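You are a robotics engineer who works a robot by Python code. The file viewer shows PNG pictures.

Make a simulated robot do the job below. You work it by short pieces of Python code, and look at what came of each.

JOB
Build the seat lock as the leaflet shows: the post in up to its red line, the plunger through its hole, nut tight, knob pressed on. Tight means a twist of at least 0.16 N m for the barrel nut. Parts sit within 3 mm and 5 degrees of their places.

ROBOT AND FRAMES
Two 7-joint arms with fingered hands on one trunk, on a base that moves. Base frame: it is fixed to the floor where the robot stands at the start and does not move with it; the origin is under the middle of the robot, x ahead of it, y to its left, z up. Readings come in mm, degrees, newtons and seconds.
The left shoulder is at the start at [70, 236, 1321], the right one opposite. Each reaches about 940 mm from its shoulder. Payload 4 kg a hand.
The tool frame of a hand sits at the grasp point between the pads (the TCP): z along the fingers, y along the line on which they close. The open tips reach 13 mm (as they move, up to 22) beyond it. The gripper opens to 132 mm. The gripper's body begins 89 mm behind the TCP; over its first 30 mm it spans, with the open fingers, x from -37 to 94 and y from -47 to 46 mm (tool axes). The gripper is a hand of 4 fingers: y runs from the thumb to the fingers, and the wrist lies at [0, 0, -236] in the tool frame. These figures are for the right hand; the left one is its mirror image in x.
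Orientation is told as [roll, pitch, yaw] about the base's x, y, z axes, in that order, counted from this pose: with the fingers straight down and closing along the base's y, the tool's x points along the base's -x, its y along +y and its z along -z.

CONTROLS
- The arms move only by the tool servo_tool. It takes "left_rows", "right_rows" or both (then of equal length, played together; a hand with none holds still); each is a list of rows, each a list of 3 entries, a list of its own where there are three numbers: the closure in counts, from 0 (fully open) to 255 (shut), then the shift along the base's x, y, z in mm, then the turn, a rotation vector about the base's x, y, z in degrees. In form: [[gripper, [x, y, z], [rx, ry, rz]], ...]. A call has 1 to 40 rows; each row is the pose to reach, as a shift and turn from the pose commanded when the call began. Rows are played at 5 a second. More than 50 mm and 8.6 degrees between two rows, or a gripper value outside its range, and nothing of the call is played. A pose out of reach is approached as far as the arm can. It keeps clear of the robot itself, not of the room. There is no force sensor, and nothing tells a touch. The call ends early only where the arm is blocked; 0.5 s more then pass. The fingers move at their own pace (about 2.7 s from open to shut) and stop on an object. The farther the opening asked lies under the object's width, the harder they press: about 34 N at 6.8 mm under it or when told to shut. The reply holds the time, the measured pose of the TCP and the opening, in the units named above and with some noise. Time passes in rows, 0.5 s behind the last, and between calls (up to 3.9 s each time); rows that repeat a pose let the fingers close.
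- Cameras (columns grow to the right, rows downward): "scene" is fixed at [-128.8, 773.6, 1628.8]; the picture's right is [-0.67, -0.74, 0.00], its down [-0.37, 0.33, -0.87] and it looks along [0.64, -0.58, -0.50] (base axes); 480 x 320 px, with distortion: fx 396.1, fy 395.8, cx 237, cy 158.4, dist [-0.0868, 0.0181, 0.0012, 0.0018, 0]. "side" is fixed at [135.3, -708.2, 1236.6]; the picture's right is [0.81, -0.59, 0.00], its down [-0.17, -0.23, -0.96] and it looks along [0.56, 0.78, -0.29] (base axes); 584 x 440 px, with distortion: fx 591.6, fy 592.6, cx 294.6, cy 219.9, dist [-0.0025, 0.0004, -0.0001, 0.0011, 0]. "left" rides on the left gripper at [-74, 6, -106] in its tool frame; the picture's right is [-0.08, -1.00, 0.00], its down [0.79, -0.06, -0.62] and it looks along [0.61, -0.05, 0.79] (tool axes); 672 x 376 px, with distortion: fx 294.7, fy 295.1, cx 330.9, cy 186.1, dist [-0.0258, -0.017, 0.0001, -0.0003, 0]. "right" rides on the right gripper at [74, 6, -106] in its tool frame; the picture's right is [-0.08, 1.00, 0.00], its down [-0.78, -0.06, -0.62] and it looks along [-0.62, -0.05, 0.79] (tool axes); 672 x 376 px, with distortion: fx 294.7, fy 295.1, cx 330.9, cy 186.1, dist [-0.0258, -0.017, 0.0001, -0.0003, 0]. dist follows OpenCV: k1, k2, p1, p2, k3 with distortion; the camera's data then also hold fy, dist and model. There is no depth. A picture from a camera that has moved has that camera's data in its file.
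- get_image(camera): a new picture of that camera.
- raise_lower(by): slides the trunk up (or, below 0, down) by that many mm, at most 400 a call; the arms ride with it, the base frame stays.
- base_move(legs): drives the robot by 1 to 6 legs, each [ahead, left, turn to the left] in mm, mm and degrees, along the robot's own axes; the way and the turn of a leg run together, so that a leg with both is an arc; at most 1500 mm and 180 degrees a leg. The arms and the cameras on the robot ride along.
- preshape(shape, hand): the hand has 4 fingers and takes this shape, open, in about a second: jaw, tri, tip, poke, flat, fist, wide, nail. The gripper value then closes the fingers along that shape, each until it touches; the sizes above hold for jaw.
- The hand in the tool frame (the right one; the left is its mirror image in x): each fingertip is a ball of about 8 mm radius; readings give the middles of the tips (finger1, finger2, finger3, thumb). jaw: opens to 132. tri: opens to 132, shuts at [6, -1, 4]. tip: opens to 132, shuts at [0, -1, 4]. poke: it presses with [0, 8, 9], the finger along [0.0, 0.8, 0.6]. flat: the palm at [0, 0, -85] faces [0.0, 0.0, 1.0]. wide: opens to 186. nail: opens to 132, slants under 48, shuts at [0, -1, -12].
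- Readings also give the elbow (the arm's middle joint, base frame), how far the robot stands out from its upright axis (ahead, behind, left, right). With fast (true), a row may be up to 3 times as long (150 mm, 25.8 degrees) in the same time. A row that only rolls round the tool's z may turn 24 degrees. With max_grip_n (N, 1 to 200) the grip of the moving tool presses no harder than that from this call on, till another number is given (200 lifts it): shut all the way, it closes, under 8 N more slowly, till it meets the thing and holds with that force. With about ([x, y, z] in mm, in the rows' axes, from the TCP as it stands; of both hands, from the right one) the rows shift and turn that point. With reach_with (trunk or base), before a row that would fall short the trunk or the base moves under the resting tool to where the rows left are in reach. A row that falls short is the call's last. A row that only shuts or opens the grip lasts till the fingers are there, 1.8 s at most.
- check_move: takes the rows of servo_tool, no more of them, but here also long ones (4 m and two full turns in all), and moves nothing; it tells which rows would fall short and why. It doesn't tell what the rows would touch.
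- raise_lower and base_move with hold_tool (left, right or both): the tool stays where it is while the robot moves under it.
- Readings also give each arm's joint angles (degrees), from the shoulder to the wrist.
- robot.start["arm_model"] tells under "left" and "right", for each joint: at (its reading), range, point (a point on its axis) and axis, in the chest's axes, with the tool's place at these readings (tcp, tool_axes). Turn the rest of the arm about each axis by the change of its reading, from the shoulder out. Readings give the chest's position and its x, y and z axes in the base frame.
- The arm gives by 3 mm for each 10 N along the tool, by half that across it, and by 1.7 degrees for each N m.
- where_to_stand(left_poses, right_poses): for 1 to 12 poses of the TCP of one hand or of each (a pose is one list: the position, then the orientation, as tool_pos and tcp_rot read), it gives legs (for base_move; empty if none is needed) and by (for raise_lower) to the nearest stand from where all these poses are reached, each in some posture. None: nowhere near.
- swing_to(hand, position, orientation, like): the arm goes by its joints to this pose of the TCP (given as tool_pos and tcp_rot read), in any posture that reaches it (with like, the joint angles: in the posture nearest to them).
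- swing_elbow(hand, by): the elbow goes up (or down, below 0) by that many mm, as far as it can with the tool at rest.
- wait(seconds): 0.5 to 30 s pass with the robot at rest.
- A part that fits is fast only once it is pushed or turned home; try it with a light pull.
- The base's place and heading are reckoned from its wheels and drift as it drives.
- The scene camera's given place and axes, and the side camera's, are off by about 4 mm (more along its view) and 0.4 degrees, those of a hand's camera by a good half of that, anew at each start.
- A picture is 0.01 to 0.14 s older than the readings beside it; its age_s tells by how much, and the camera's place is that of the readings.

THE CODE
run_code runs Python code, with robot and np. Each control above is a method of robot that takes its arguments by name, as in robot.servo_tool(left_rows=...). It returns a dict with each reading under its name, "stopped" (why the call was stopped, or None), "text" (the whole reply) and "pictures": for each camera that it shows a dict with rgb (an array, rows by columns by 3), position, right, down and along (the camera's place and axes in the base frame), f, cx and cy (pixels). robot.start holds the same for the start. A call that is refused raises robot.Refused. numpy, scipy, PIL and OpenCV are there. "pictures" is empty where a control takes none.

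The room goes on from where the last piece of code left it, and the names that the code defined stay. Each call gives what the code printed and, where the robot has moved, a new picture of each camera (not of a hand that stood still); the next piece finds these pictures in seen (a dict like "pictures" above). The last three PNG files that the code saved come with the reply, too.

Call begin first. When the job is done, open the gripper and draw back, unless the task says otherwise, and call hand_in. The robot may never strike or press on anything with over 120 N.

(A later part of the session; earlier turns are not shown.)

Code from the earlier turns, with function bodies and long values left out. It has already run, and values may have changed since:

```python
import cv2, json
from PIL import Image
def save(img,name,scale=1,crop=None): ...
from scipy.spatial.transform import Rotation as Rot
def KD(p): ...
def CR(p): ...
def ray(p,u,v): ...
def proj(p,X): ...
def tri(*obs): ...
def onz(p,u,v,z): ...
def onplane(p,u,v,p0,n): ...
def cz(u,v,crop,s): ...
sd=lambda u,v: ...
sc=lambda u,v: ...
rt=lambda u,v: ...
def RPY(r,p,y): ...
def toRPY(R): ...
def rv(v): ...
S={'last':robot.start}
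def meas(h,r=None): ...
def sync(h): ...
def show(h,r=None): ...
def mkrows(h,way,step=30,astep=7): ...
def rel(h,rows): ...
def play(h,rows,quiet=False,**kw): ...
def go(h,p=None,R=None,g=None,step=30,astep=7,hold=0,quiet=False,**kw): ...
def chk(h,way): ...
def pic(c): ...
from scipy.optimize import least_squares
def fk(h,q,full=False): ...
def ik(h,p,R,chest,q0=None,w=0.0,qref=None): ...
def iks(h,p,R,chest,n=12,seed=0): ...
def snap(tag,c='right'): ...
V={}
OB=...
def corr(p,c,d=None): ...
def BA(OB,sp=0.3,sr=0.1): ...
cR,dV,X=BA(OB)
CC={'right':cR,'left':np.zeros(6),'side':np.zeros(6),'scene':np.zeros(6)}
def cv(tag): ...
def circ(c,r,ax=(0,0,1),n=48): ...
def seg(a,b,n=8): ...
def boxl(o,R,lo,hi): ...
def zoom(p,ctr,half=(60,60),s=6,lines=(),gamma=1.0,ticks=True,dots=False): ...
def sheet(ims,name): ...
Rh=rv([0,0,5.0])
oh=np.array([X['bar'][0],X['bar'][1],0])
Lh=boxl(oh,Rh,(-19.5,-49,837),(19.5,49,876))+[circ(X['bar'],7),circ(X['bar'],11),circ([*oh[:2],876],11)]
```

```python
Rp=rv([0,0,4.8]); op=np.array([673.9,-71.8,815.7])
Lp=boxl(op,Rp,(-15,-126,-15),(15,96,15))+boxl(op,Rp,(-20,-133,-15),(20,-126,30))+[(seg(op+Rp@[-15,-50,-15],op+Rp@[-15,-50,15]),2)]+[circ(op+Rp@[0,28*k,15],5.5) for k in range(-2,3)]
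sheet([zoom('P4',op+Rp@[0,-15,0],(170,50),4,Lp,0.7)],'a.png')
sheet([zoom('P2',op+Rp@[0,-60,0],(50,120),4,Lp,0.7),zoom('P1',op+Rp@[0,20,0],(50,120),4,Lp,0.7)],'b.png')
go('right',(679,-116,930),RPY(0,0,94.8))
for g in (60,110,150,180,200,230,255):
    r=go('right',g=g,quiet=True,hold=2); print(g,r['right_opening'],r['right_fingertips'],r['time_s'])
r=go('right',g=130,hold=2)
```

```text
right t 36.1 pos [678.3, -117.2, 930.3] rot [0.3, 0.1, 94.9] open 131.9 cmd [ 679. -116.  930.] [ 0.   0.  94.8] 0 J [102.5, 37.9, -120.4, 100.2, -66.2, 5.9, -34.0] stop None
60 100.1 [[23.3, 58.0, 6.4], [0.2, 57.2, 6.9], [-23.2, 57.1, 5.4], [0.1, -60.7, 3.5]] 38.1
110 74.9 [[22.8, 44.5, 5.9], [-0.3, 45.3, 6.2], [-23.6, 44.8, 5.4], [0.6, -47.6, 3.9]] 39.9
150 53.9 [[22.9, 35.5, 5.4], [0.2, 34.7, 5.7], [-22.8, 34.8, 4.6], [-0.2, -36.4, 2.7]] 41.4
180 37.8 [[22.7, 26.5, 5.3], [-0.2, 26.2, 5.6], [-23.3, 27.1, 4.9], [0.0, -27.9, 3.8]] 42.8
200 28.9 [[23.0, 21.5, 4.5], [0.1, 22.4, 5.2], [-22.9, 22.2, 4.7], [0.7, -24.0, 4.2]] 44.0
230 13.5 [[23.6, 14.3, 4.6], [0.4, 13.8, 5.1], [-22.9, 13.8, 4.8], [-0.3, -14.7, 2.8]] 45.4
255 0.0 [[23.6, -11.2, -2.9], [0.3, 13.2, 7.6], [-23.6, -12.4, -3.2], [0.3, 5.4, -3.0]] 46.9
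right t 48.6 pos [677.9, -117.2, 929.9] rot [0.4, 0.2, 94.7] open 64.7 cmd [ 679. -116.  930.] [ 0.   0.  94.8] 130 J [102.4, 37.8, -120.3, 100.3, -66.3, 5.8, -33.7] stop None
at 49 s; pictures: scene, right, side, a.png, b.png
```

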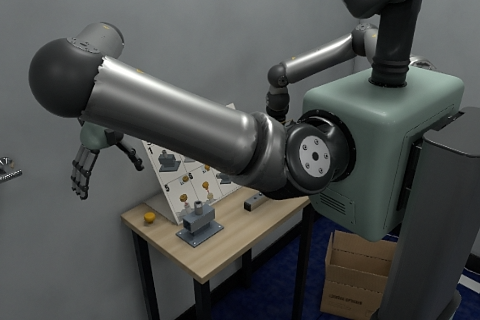

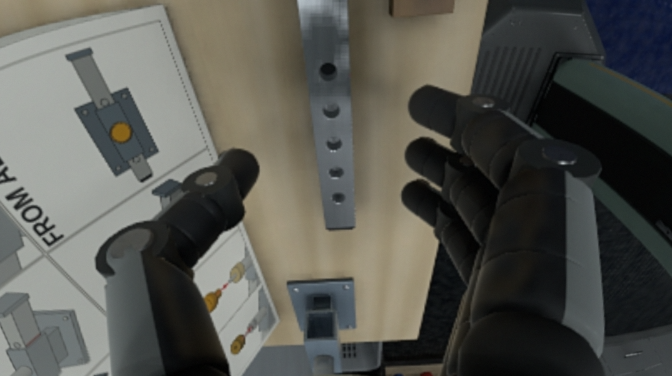

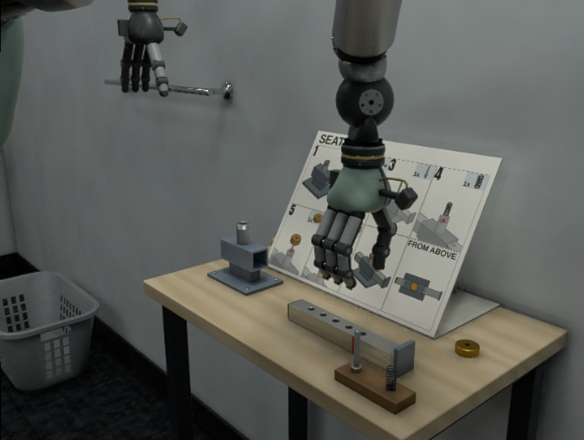

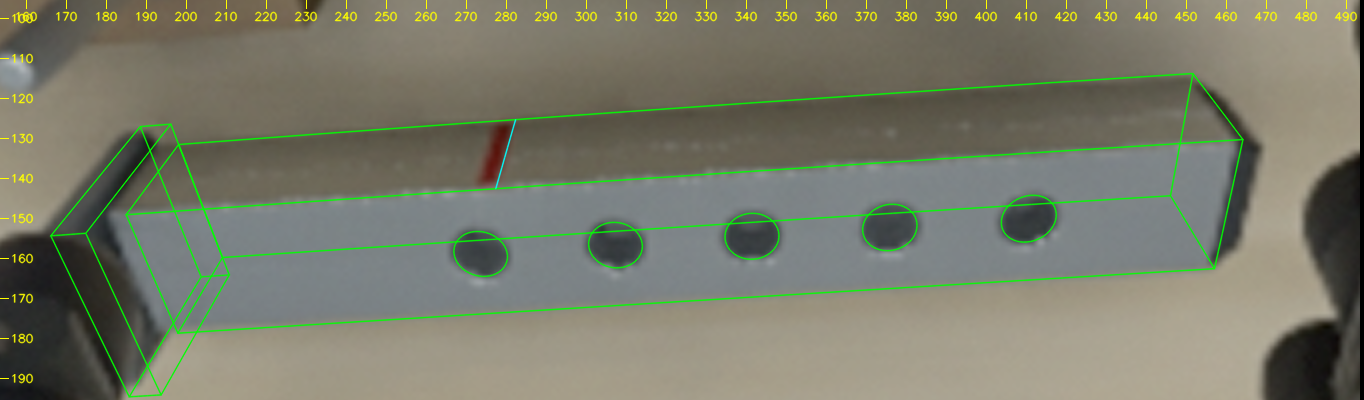

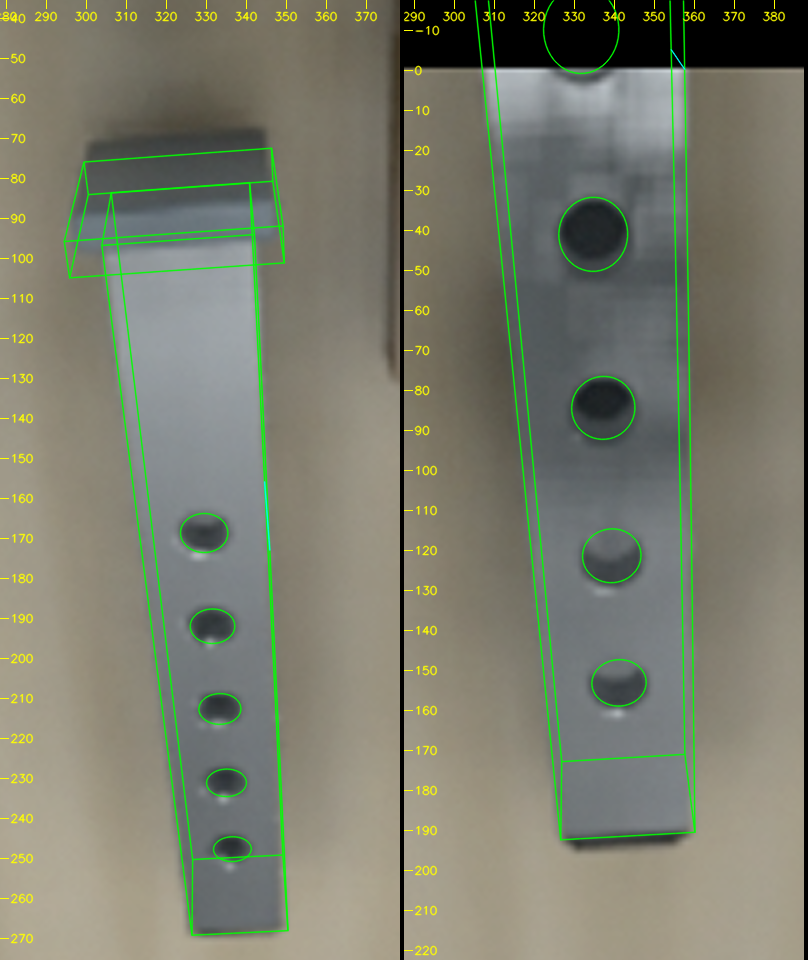

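```python
def avg(h,n=3):
    ps=[];Rs=[]
    for i in range(n):
        r=robot.wait(seconds=0.5);S['last']=r;p,R=meas(h);ps.append(p);Rs.append(R)
    return np.mean(ps,0),Rot.from_matrix(np.array(Rs)).mean().as_matrix()
OFF={'left':[np.zeros(3),np.eye(3)],'right':[np.array([1.,1.2,0]),np.eye(3)]}
def to(h,p,R,g=None,**kw):
    return go(h,np.array(p,float)+OFF[h][0],OFF[h][1]@R,g,**kw)
def fine(h,p,R,g=None,it=2,n=3,**kw):
    p=np.array(p,float)
    for i in range(it):
        to(h,p,R,g,quiet=True,**kw); pm,Rm=avg(h,n)
        e=p-pm; er=Rot.from_matrix(R@Rm.T).as_rotvec(degrees=True)
        print('fine err',e,er)
        if np.linalg.norm(e)>6 or np.linalg.norm(er)>3: print('large error, no correction'); break
        if np.linalg.norm(e)<0.3 and np.linalg.norm(er)<0.15: break
        if i<it-1: OFF[h][0]=OFF[h][0]+e; OFF[h][1]=rv(er)@OFF[h][1]
    return pm,Rm
Rg=RPY(0,0,94.8)
gp=op+Rp@[0,-40,4.5]+Rg@[0,0.8,0]
print(gp)
to('right',gp+[0,0,40],Rg,140)
fine('right',gp,Rg,step=10,it=3)
snap('G0');snap('G0s','side')
sheet([zoom('G0',(336,188),(200,187),2,Lp,0.7),zoom('G0s',gp,(70,70),5,[],0.7)],'a.png')
```

```text
[ 676.45 -111.73  820.2 ]
right t 49.7 pos [675.9, -113.5, 861.6] rot [0.4, 0.2, 94.7] open 59.1 cmd [ 677.45 -110.53  860.2 ] [ 0.   0.  94.8] 140 J [95.6, 34.3, -124.3, 95.3, -58.9, 2.0, -34.7] stop None
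fine err [0.55 0.44 0.33] [ 0.23 -0.38  0.1 ]
fine err [-0.72  0.41 -0.57] [-0.09 -0.11  0.1 ]
fine err [0.62 0.84 0.7 ] [-0.13  0.29 -0.3 ]
at 57 s; pictures: scene, right, side, a.png
```

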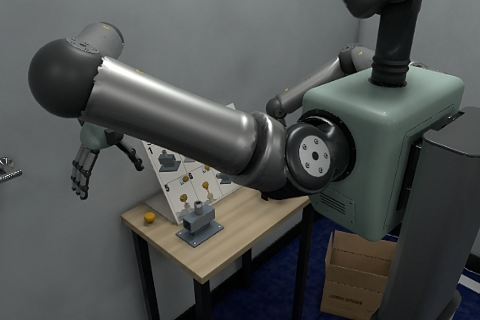

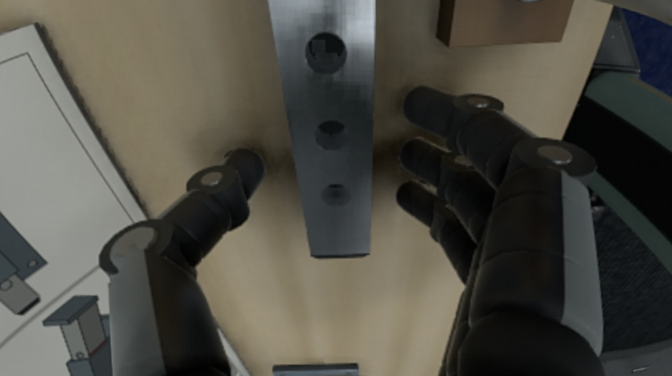

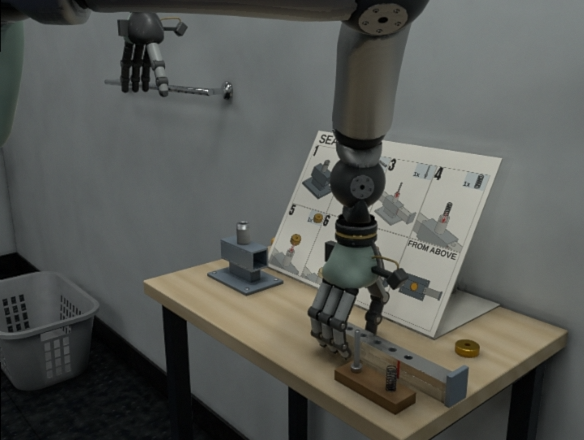

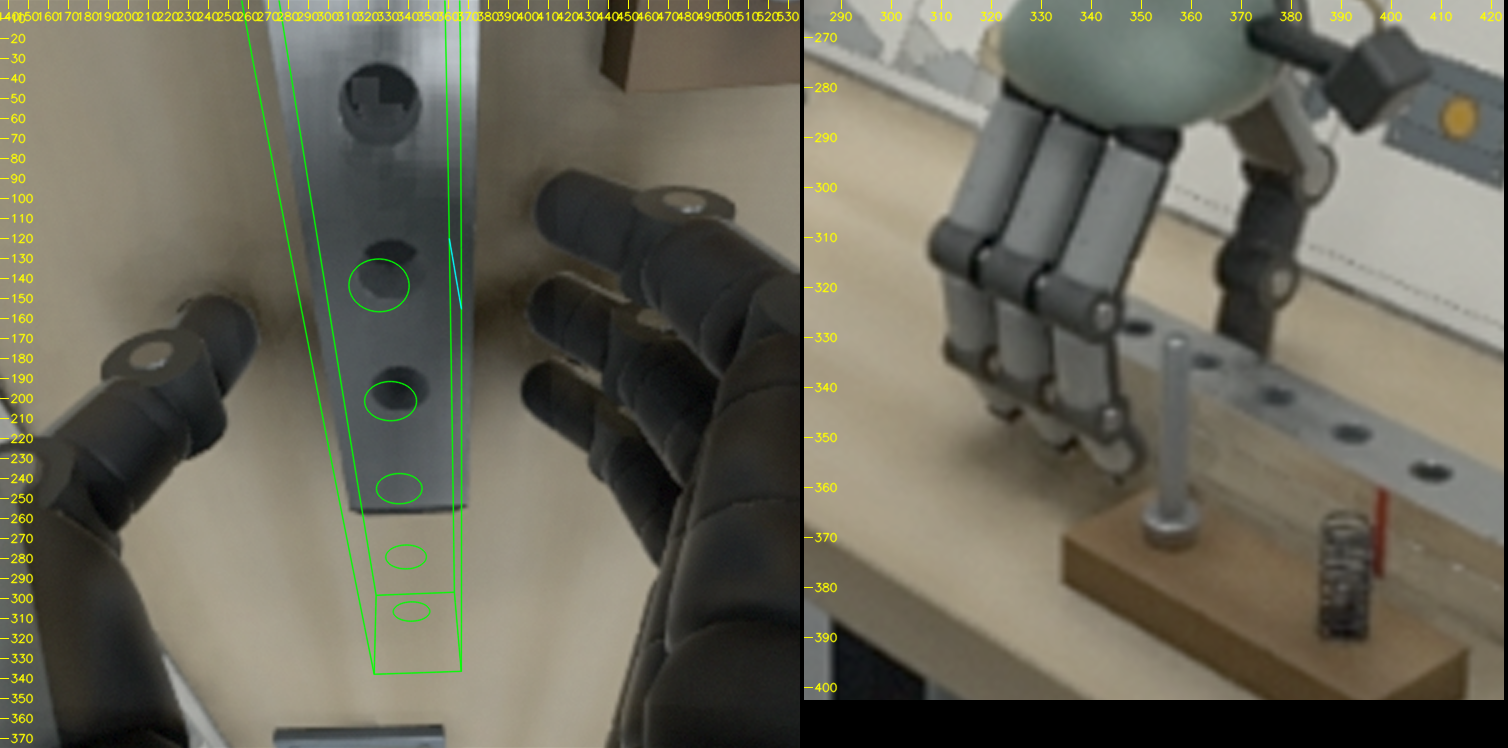

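```python
q=cv('G0')
for uv in[(325.5,52.5),(329.5,135),(335,195)]: print(onz(q,*uv,830.8))
to('right',(676,-112,930),Rg,step=20); snap('Q0')
to('right',(682,-190,930),Rg); snap('Q1');snap('Q1s','side')
mk=[X[k] for k in('pl','nut','spr','col','bar')]
sheet([zoom('Q1',(336,188),(336,187),2,Lp+mk,0.7)],'a.png')
```

```text
[ 678.34 -159.03  830.8 ]
[ 676.98 -131.19  830.8 ]
[ 674.53 -103.3   830.8 ]
right t 58.6 pos [675.3, -111.9, 930.8] rot [-0.3, -0.1, 95.1] open 59.1 cmd [ 676.83 -109.95  929.77] [-0.5 -0.1 95. ] 140 J [102.1, 37.9, -119.9, 101.4, -65.8, 4.7, -33.0] stop None
right t 60.2 pos [680.3, -189.0, 930.4] rot [-0.3, -0.1, 95.1] open 59.1 cmd [ 682.83 -187.95  929.77] [-0.5 -0.1 95. ] 140 J [105.3, 45.8, -124.3, 99.3, -65.0, 6.5, -43.3] stop None
at 60 s; pictures: scene, right, side, a.png
```

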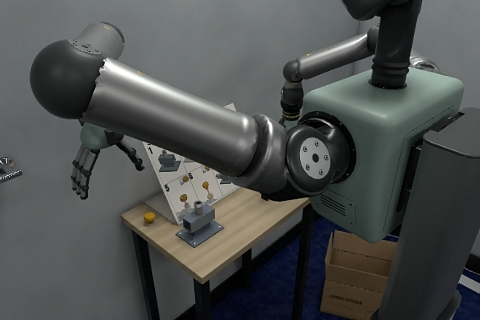

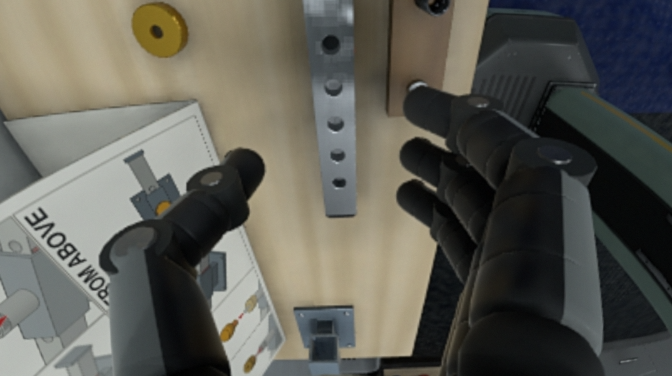

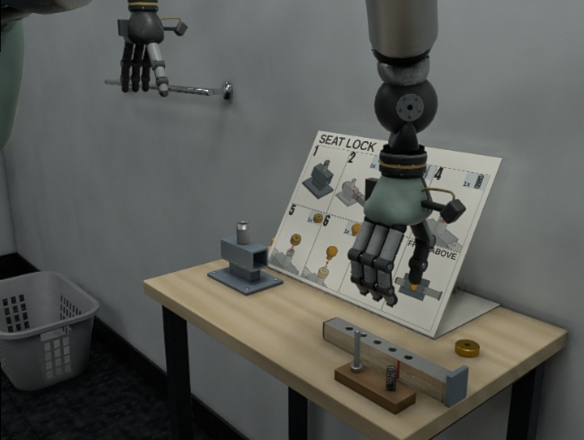

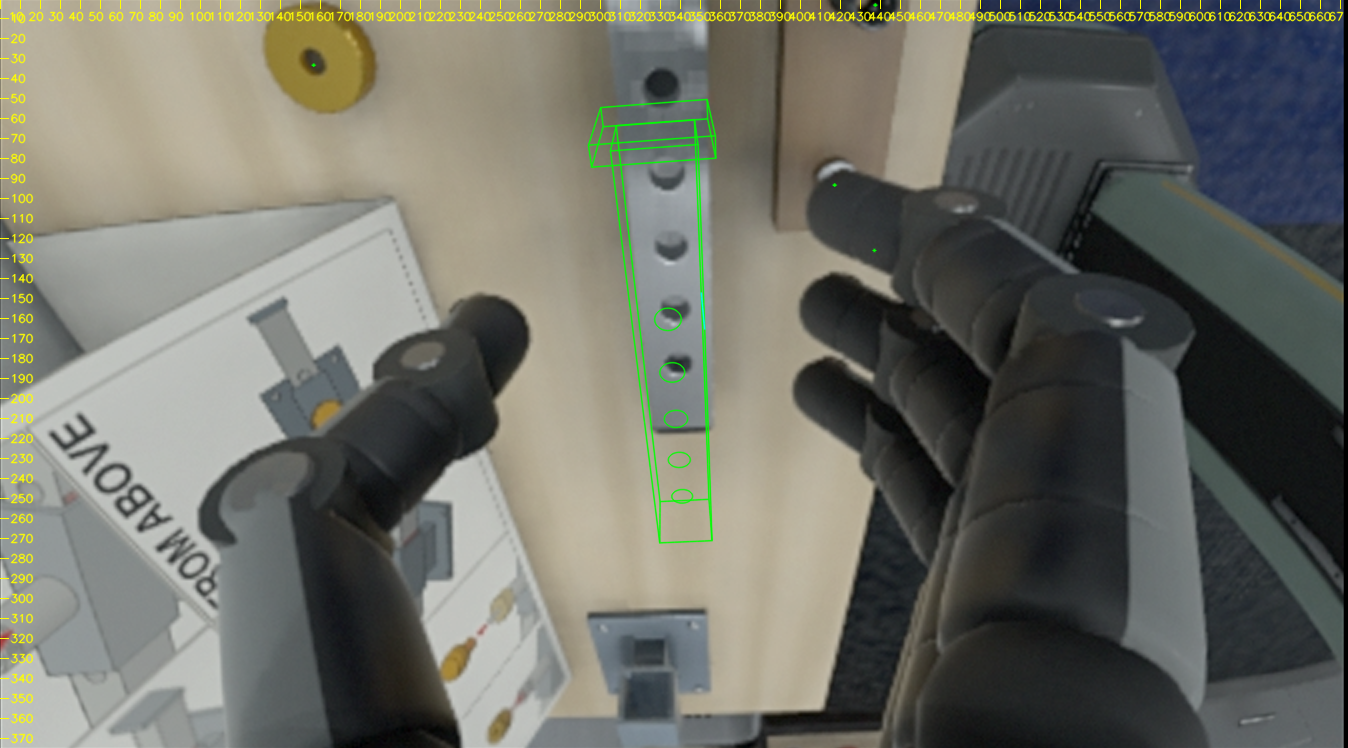

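```python
from scipy.ndimage import map_coordinates, gaussian_filter
def prep(p,sig=0.6,gamma=0.8):
    a=(np.asarray(p['rgb'],float)/255.)**gamma*255
    return np.stack([gaussian_filter(a[...,k],sig) for k in range(3)],-1)
def edges(p,img,L,rng,thr=3.0):
    uv=proj(p,L); t=np.gradient(uv,axis=0); t/=np.linalg.norm(t,axis=1)[:,None]+1e-9; n=np.c_[-t[:,1],t[:,0]]
    s=np.arange(-rng-.5,rng+.51,0.25); pts=uv[:,None]+s[None,:,None]*n[:,None]
    prof=np.mean([np.stack([map_coordinates(img[...,k],[pts[...,1]+o*t[:,1:2],pts[...,0]+o*t[:,0:1]],order=1,mode='nearest') for k in range(3)],-1) for o in(-1,0,1)],0)
    g=np.linalg.norm(prof[:,4:]-prof[:,:-4],axis=2)/np.sqrt(3); s2=s[2:-2]
    k=np.argmax(g*np.exp(-0.5*(s2/(rng*1.2))**2),1); ok=(k>0)&(k<len(s2)-1)&(g[np.arange(len(k)),k]>thr)
    off=np.zeros(len(k))
    for i in range(len(k)):
        m=np.abs(s2-s2[k[i]])<=1.01; w=np.clip(g[i,m]-0.6*g[i,k[i]],0,None); off[i]=(w@s2[m])/(w.sum()+1e-9)
    H,W=img.shape[:2]; ok&=(uv[:,0]>2)&(uv[:,0]<W-3)&(uv[:,1]>2)&(uv[:,1]<H-3)
    return uv+off[:,None]*n,n,ok
def efit(model,x0,views,prior,rngs=(4,2.5,1.5),thr=3.0,verbose=True):
    ps=[cv(v) if isinstance(v,str) else v for v in views]; imgs=[prep(p) for p in ps]; x=np.array(x0,float); x0=x.copy(); prior=np.array(prior,float)
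    for rg in rngs:
        E=[[edges(p,im,L,rg,thr) for L in model(x,p,i)] for i,(p,im) in enumerate(zip(ps,imgs))]
        def f(x):
            r=[(x-x0)/prior]
            for i,p in enumerate(ps):
                for L,(e,n,ok) in zip(model(x,p,i),E[i]): r.append((((proj(p,L)-e)*n).sum(1))[ok]/0.4)
            return np.concatenate(r)
        s=least_squares(f,x,loss='cauchy',diff_step=None,x_scale=np.minimum(prior,1)); x=s.x
    if verbose: print('fit',x,'n',len(s.fun),'med',round(float(np.median(np.abs(s.fun))*0.4),2),'sd',np.sqrt(np.diag(np.linalg.pinv(s.jac.T@s.jac))))
    return x
def postL(o,R,y0=-120,y1=94,holes=range(-2,3),end=True):
    L=[seg(o+R@[sx,y0,15],o+R@[sx,y1,15],40) for sx in(-15,15)]+[circ(o+R@[0,28*k,15],5.2,R[:,2],20) for k in holes]
    if end: L.append(seg(o+R@[-12,96,15],o+R@[12,96,15],8))
    return L
pm=lambda x,p,i:postL(np.array([x[0],x[1],x[3]]),rv([0,0,x[2]]))
for vs in(['Q1'],['Q0'],['G0']): efit(pm,[678.6,-159,4.6,815.7],vs,[5,5,3,0.01])
xp=efit(pm,[678.6,-159,4.6,815.7],['Q0','Q1','G0'],[5,5,3,2])
sheet([zoom(t,(335,130),(60,130),4,pm(xp,0,0),0.7,dots=True) for t in('Q1','Q0','G0')],'a.png')
```

```text
fit [ 677.82 -159.9     4.32  815.7 ] n 164 med 0.44 sd [0.06 0.1  0.06 0.01]
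fit [ 679.21 -158.52    4.58  815.7 ] n 91 med 0.5 sd [0.12 0.11 0.16 0.01]
fit [ 678.67 -159.7     4.4   815.7 ] n 78 med 0.46 sd [0.07 0.07 0.1  0.01]
fit [ 678.23 -159.42    4.01  814.97] n 320 med 0.62 sd [0.04 0.09 0.04 0.17]
at 60 s; pictures: a.png
```

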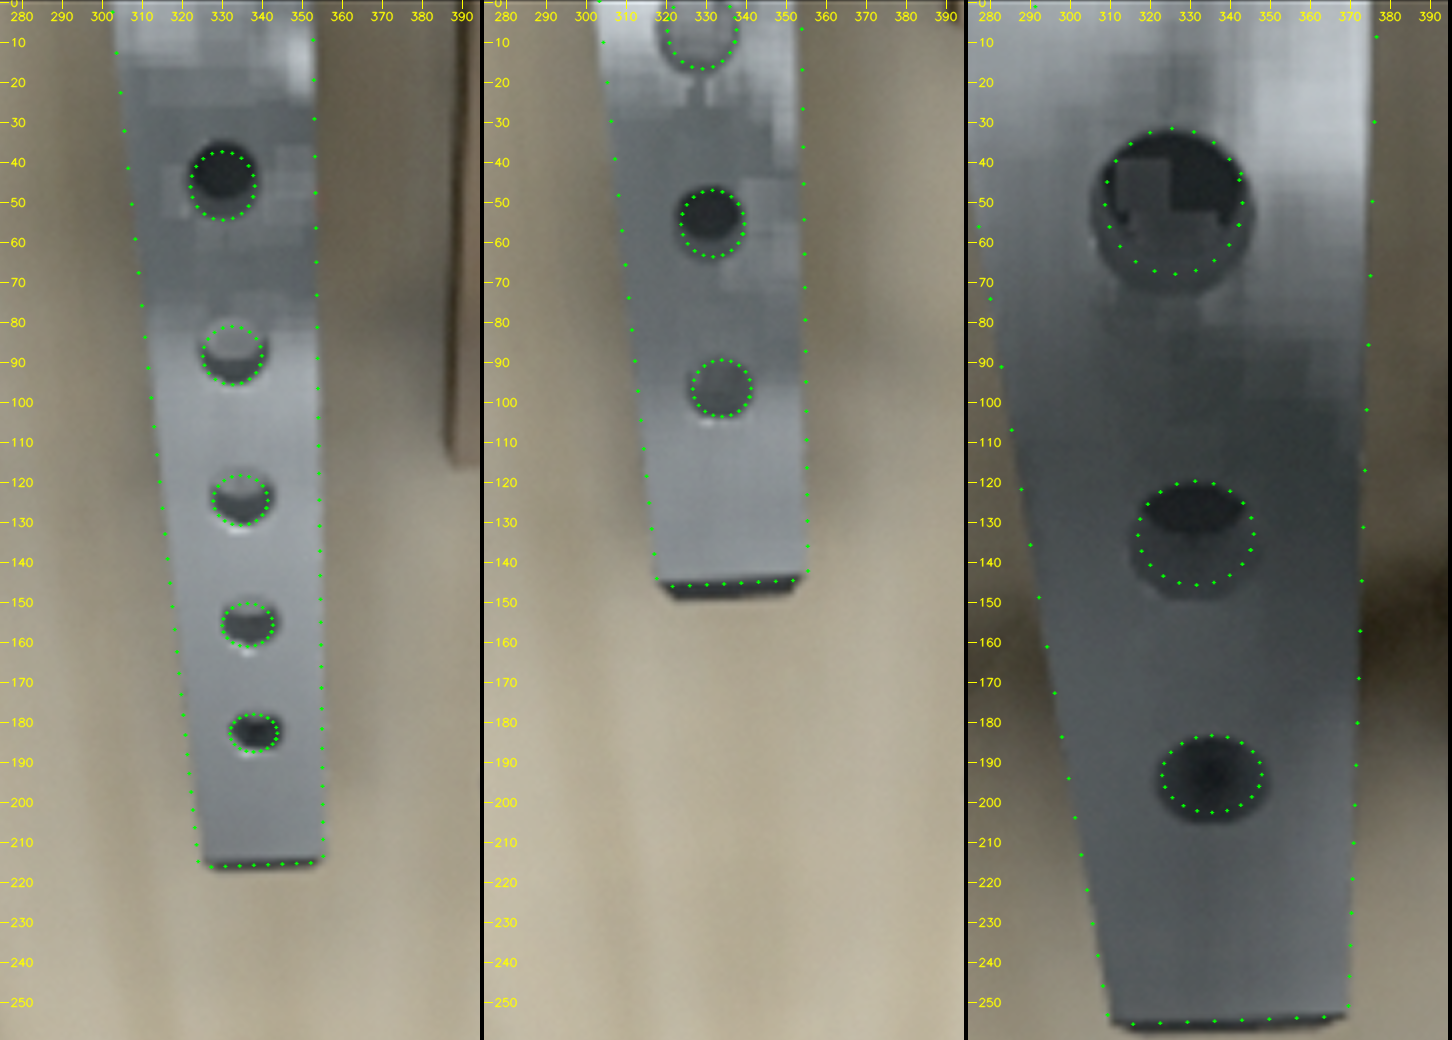

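```python
def snap(tag,c='right',n=1):
    ps=[robot.get_image(camera=c)['pictures'][c] for i in range(n)]; p=dict(ps[-1])
    if n>1:
        p['rgb']=np.mean([q['rgb'] for q in ps],0)
        p['position']=np.mean([q['position'] for q in ps],0)
        C=Rot.from_matrix(np.array([CR(q) for q in ps])).mean().as_matrix(); p['right'],p['down'],p['along']=C.T
        p['spread']=np.std([q['position'] for q in ps],0)
    p['cam']=c; V[tag]=p; dV.pop(tag,None); return p
OFF['right']=[np.array([1.2,1.2,-0.2]),rv([-0.2,-0.1,0])]
Rp=rv([0,0,4.4]); op=np.array([678.5,-159.3,815.7]); Rg=RPY(0,0,94.4)
gp=op+Rp@[0,36,4.5]+Rg@[0,0.8,0]; print(gp)
to('right',gp+[0,0,110],Rg,150); to('right',gp+[0,0,25],Rg,step=20); to('right',gp,Rg,step=8)
p=snap('G1',n=4); print(p['spread'])
efit(pm,[678.6,-159,4.6,815.7],['G1'],[5,5,3,0.01])
```

```text
[ 674.94 -123.47  820.2 ]
right t 61.4 pos [674.3, -124.3, 929.5] rot [0.1, 0.2, 94.5] open 54.2 cmd [ 676.14 -122.27  930.  ] [-0.08  0.21 94.4 ] 150 J [102.6, 38.7, -121.1, 101.1, -65.7, 5.2, -33.7] stop None
right t 62.8 pos [675.2, -123.4, 843.8] rot [0.2, 0.2, 94.5] open 54.1 cmd [ 676.14 -122.27  845.  ] [-0.08  0.21 94.4 ] 150 J [92.6, 35.7, -123.0, 93.8, -58.6, 0.0, -37.1] stop None
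right t 63.9 pos [673.6, -122.5, 820.7] rot [0.2, 0.2, 94.5] open 54.1 cmd [ 676.14 -122.27  820.  ] [-0.08  0.21 94.4 ] 150 J [90.8, 34.3, -125.0, 91.7, -55.6, -0.5, -37.5] stop None
[0. 0. 0.]
fit [ 677.94 -158.72    4.65  815.7 ] n 96 med 0.5 sd [0.05 0.07 0.07 0.01]
at 64 s; pictures: scene, right, side
```

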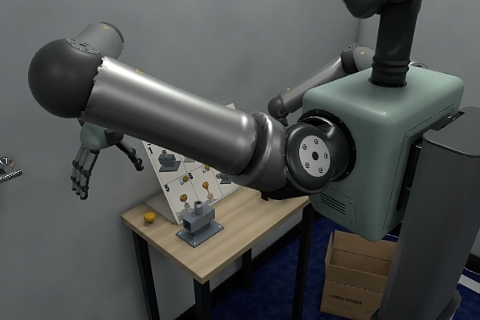

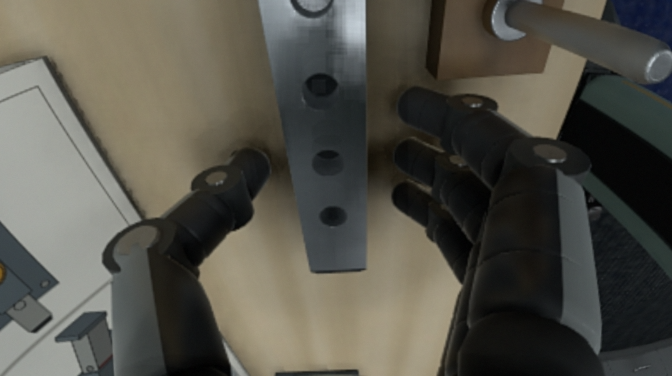

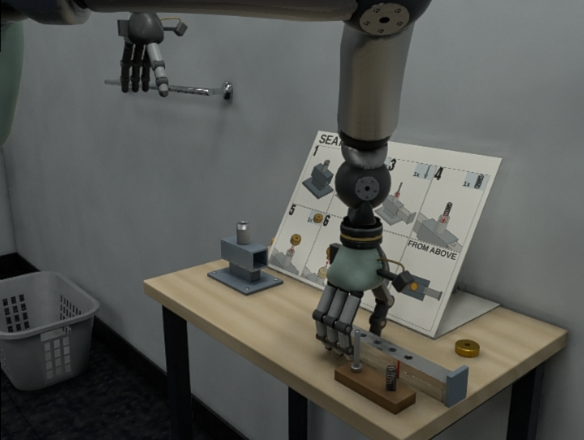

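```python
r=go('right',g=222,hold=3); print(r['right_fingertips'])
g2=gp+Rp@[0,110,0.5]
to('right',g2,Rg,step=12)
snap('G2')
r=go('right',g=150,hold=3)
op2=op+Rp@[0,110,0]
gp=op2+Rp@[0,-35,4.5]+Rg@[0,0.8,0]; print(gp)
to('right',gp,Rg,step=12)
snap('G3')
xp=efit(pm,[op2[0],op2[1],4.4,815.7],['G3'],[5,5,3,0.01])
sheet([zoom(t,(335,185),(80,185),3,pm(xp,0,0),0.7,dots=True) for t in('G2','G3')],'a.png')
```

```text
right t 65.7 pos [673.7, -122.5, 820.3] rot [0.4, 0.3, 94.5] open 23.9 cmd [ 676.14 -122.27  820.  ] [-0.08  0.21 94.4 ] 222 J [90.7, 34.2, -125.0, 91.5, -55.6, -0.4, -37.5] stop None
[[22.7, 19.8, 5.3], [-0.2, 19.9, 5.8], [-22.7, 19.4, 4.9], [-0.2, -21.1, 2.8]]
right t 68.2 pos [664.9, -13.0, 819.6] rot [0.3, 0.3, 94.5] open 24.3 cmd [667.7  -12.59 820.5 ] [-0.08  0.21 94.4 ] 222 J [87.5, 21.7, -119.6, 89.8, -59.7, -2.3, -26.5] stop None
right t 70.7 pos [666.7, -14.6, 821.1] rot [0.0, 0.3, 94.5] open 54.1 cmd [667.7  -12.59 820.5 ] [-0.08  0.21 94.4 ] 150 J [87.6, 21.8, -119.6, 89.8, -59.6, -2.3, -26.6] stop None
[671.95 -84.58 820.2 ]
right t 72.4 pos [671.8, -85.7, 821.0] rot [0.0, 0.2, 94.5] open 54.1 cmd [673.15 -83.38 820.  ] [-0.08  0.21 94.4 ] 150 J [88.4, 30.2, -122.3, 90.9, -57.0, -2.0, -34.0] stop None
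fit [669.83 -47.4    4.48 815.7 ] n 165 med 0.3 sd [0.03 0.06 0.03 0.01]
at 72 s; pictures: scene, right, side, a.png
```

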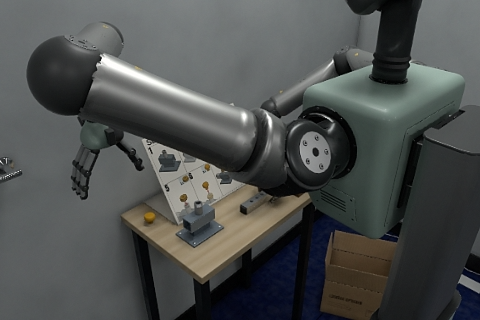

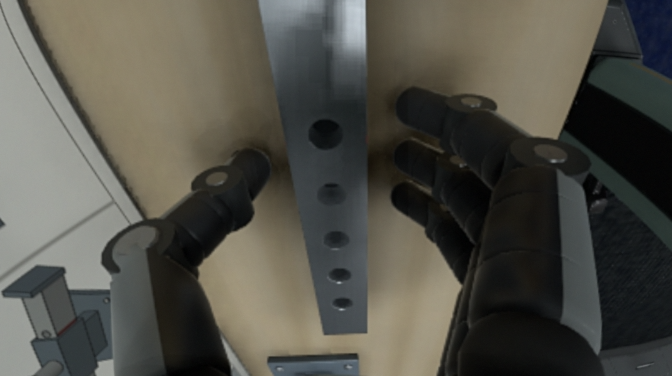

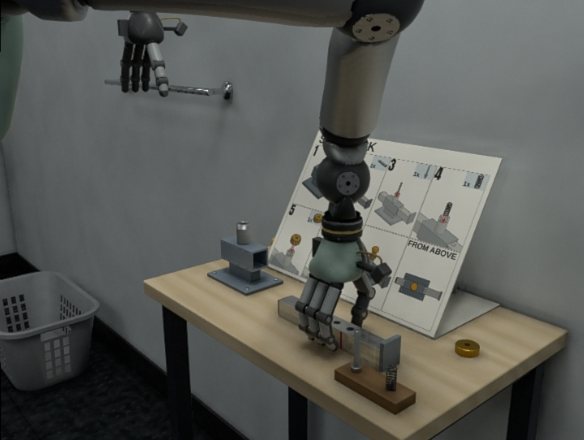

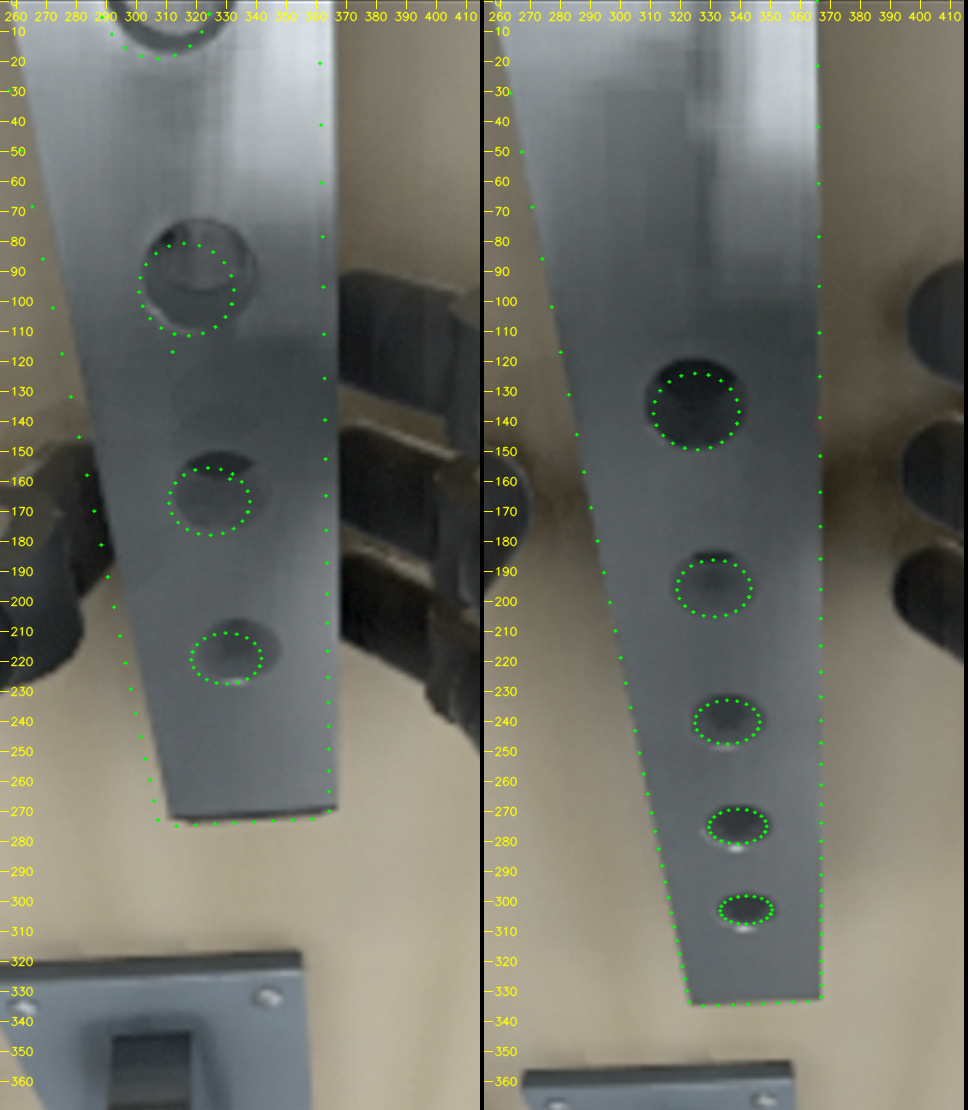

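```python
r=go('right',g=225,hold=3); print(r['right_fingertips'])
to('right',gp+[0,0,45],Rg,step=8)
def snapw(tag,cams=('right',),n=4):
    acc={c:[] for c in cams}; tp={h:[] for h in('left','right')}
    for i in range(n):
        r=robot.wait(seconds=0.5);S['last']=r
        for h in tp: tp[h].append(meas(h))
        for c in cams: acc[c].append(robot.get_image(camera=c)['pictures'][c])
    T={h:(np.mean([t[0] for t in tp[h]],0),Rot.from_matrix(np.array([t[1] for t in tp[h]])).mean().as_matrix()) for h in tp}
    for c in cams:
        ps=acc[c]; p=dict(ps[-1]); p['rgb']=np.mean([q['rgb'] for q in ps],0)
        p['position']=np.mean([q['position'] for q in ps],0)
        C=Rot.from_matrix(np.array([CR(q) for q in ps])).mean().as_matrix(); p['right'],p['down'],p['along']=C.T
        p['spread']=np.std([q['position'] for q in ps],0); p['cam']=c; p['T']=T
        t=tag+{'right':'','left':'l','side':'s','scene':'c'}[c]; V[t]=p; dV.pop(t,None)
    return T
T=snapw('G4',('right','side'),6); print(T['right'][0],toRPY(T['right'][1]),V['G4']['spread'])
def pm6(x,p,i): return postL(x[:3],rv([0,0,x[5]])@rv([x[3],x[4],0]),y0=-90)
x6=efit(pm6,[xp[0],xp[1],860.7,0,0,4.4],['G4'],[3,3,3,2,0.5,2])
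o=x6[:3];R=rv([0,0,x6[5]])@rv([x6[3],x6[4],0])
sheet([zoom('G4',(335,185),(80,185),3,pm6(x6,0,0),0.7,dots=True),zoom('G4s',o,(100,80),5,boxl(o,R,(-15,-129,-15),(15,96,15))+Lh,0.7)],'a.png')
```

```text
right t 74.5 pos [671.7, -83.4, 818.7] rot [0.1, 0.3, 94.5] open 27.1 cmd [673.15 -83.38 820.  ] [-0.08  0.21 94.4 ] 225 J [88.4, 30.1, -122.3, 90.8, -57.0, -2.0, -34.0] stop None
[[22.9, 21.1, 5.1], [0.1, 20.2, 5.1], [-22.8, 20.1, 4.3], [0.3, -21.7, 2.3]]
right t 76.8 pos [671.5, -85.6, 864.5] rot [0.1, 0.4, 94.5] open 26.8 cmd [673.15 -83.38 865.  ] [-0.08  0.21 94.4 ] 225 J [93.0, 32.3, -120.1, 95.8, -61.6, -0.4, -31.9] stop None
[671.42 -85.4  864.4 ] [ 0.1  0.4 94.5] [0.04 0.   0.04]
fit [668.79 -47.11 860.17  -0.84  -0.02   4.69] n 178 med 0.29 sd [0.1  0.18 0.16 0.09 0.45 0.03]
at 80 s; pictures: scene, right, side, a.png
```

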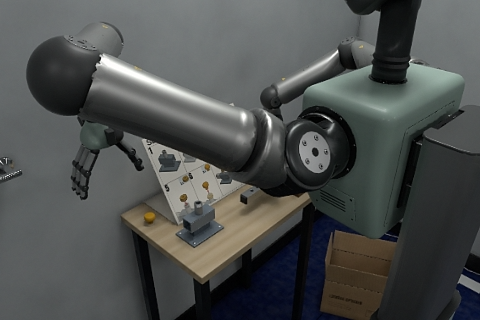

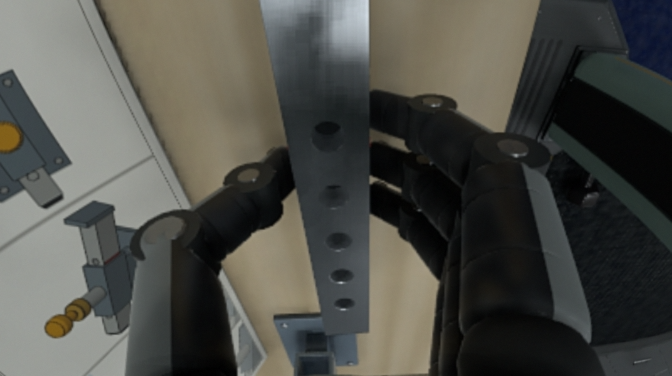

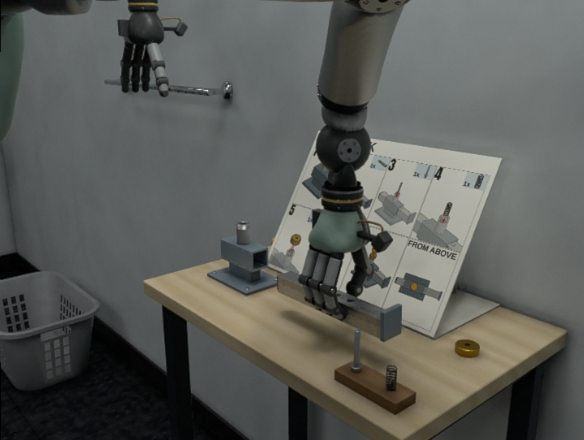

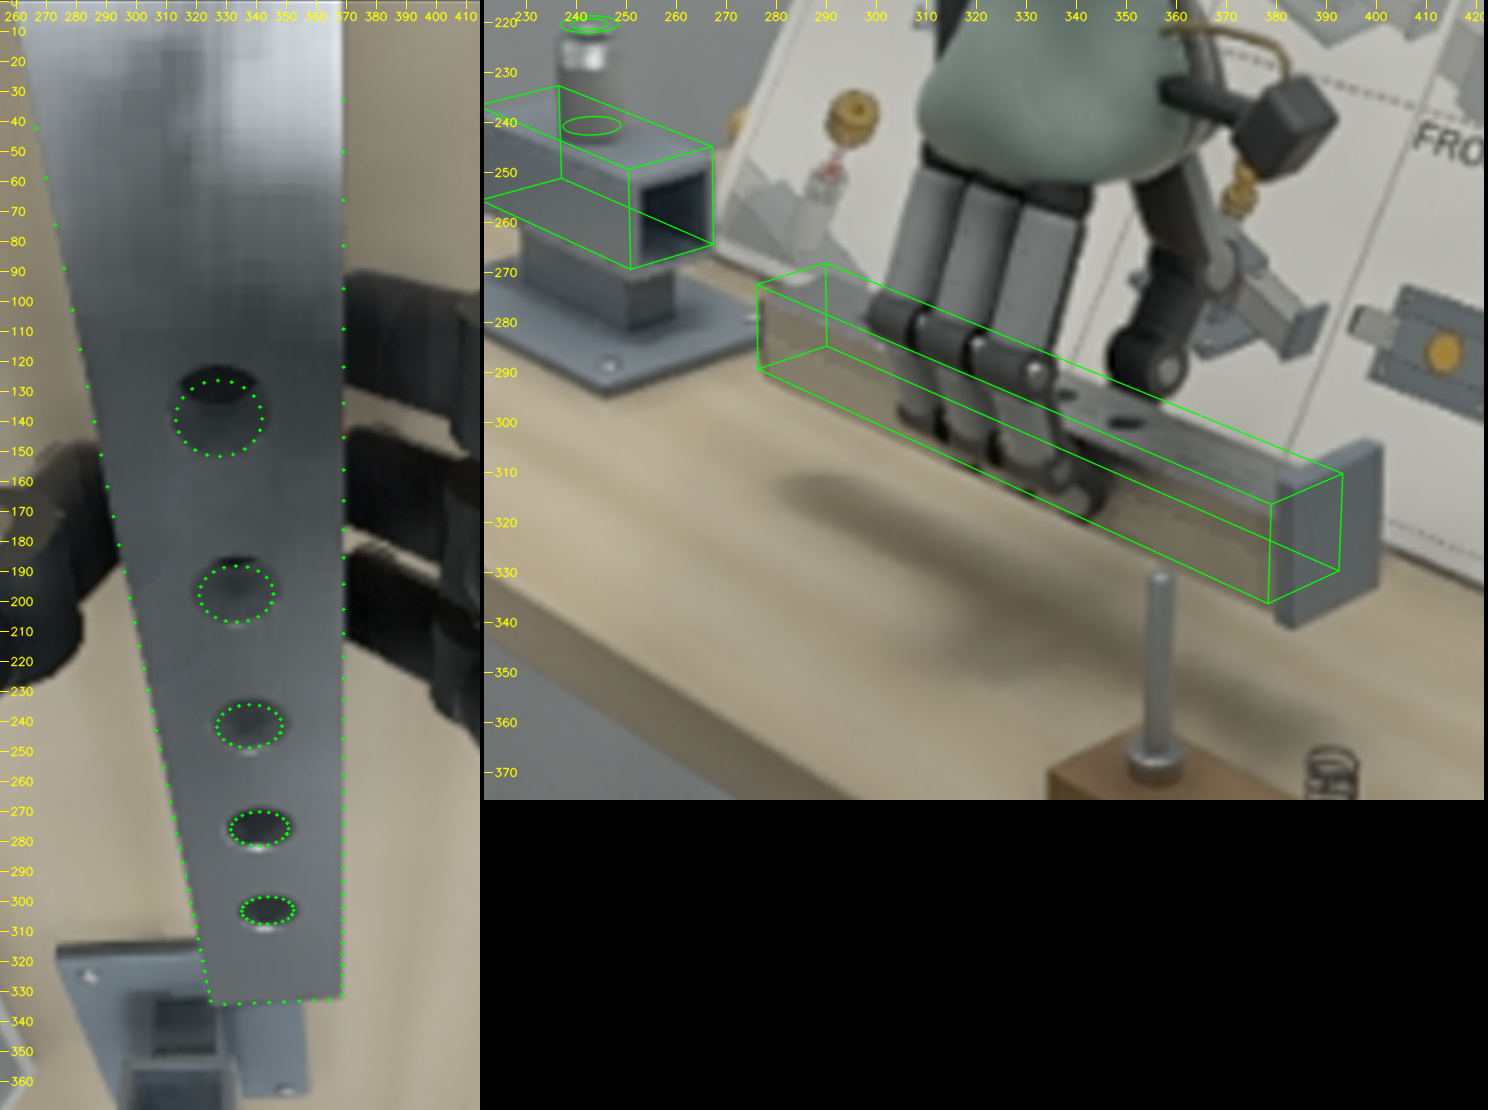

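```python
def hm(x,p,i):
    o=x[:3];R=rv([0,0,x[3]]);hi,ho,hl,hb,ri=x[4:9]; c=R.T@(p['position']-o); L=[]
    f=lambda a,b,n=12:L.append(seg(o+R@np.array(a,float),o+R@np.array(b,float),n))
    if c[1]<-70:
        k=hi-2
        f((-k,-hl,hi),(k,-hl,hi));f((-k,-hl,-hi),(k,-hl,-hi));f((hi,-hl,-k),(hi,-hl,k));f((-hi,-hl,-k),(-hi,-hl,k))
    f((-ho+2,-hl,ho),(ho-2,-hl,ho))
    f((-ho,-hl+2,ho),(-ho,hl-2,ho),20); f((ho,-hl+2,ho),(ho,-15,ho),10)
    if c[0]<-60: f((-ho+2,hl,ho),(ho-2,hl,ho)); f((ho,25,ho),(ho,hl-2,ho),6)
    if c[2]>150: L.append(circ(o+[0,0,hb],ri,n=24))
    return L
xh=efit(hm,[683.9,214.4,856.4,5,15.7,19.7,49.5,60.5,8.5],['H1','H2','H3','H4','H5'],[2,2,2,1,1,1,1,2,1],rngs=(2,1.5))
for t in['H3','H4','H5']: efit(hm,xh,[t],[2,.01,2,.01,.01,.01,.01,.01,.01],rngs=(2,1.5))
oh=xh[:3].copy();Rh=rv([0,0,xh[3]])
tp,tR=T['right']; po=np.array([668.9,-47.3,860.0]); pR=rv([0,0,4.65])@rv([-0.5,0,0])
inh=(tR.T@(po-tp),tR.T@pR)
def tool_for(o,R,inh): Rt=R@inh[1].T; return o-Rt@inh[0],Rt
p1,R1=tool_for(oh+Rh@[0,-163,0],Rh,inh); print(p1,toRPY(R1))
OFF['right']=[np.array([1.5,1.4,0.2]),rv([-0.2,-0.1,-0.1])]
to('right',p1+Rh@[0,-40,0],R1,step=15); to('right',p1,R1,step=10)
snap('I0');snap('I0s','side')
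sheet([zoom('I0',(335,300),(70,75),6,[],0.7),zoom('I0s',oh+Rh@[0,-50,0],(40,50),9,[],0.7)],'a.png')
```

```text
fit [683.71 214.48 857.31   5.15  15.65  19.67  49.63  58.95   8.32] n 462 med 0.32 sd [0.05 0.06 0.09 0.07 0.05 0.05 0.06 0.12 0.07]
fit [683.81 214.49 857.8    5.15  15.65  19.67  49.63  58.95   8.32] n 108 med 0.21 sd [0.05 0.01 0.1  0.01 0.01 0.01 0.01 0.01 0.01]
fit [683.55 214.48 857.47   5.15  15.65  19.67  49.63  58.95   8.32] n 98 med 0.15 sd [0.05 0.01 0.07 0.01 0.01 0.01 0.01 0.01 0.01]
fit [684.67 214.48 855.94   5.15  15.65  19.67  49.63  58.95   8.32] n 98 med 0.31 sd [0.08 0.01 0.11 0.01 0.01 0.01 0.01 0.01 0.01]
[701.19  14.03 861.37] [ 0.1 -0.1 95. ]
right t 81.4 pos [703.9, -25.8, 861.3] rot [0.0, 0.1, 95.0] open 26.7 cmd [706.28 -24.41 861.57] [ 0.02  0.11 94.9 ] 225 J [90.7, 21.9, -117.8, 85.1, -62.6, 2.7, -31.4] stop None
right t 82.7 pos [702.1, 13.4, 861.8] rot [0.0, 0.1, 95.0] open 26.7 cmd [702.69  15.43 861.57] [ 0.02  0.11 94.9 ] 225 J [89.6, 17.1, -116.4, 83.1, -63.6, 2.4, -28.4] stop None
at 83 s; pictures: scene, right, side, a.png
```

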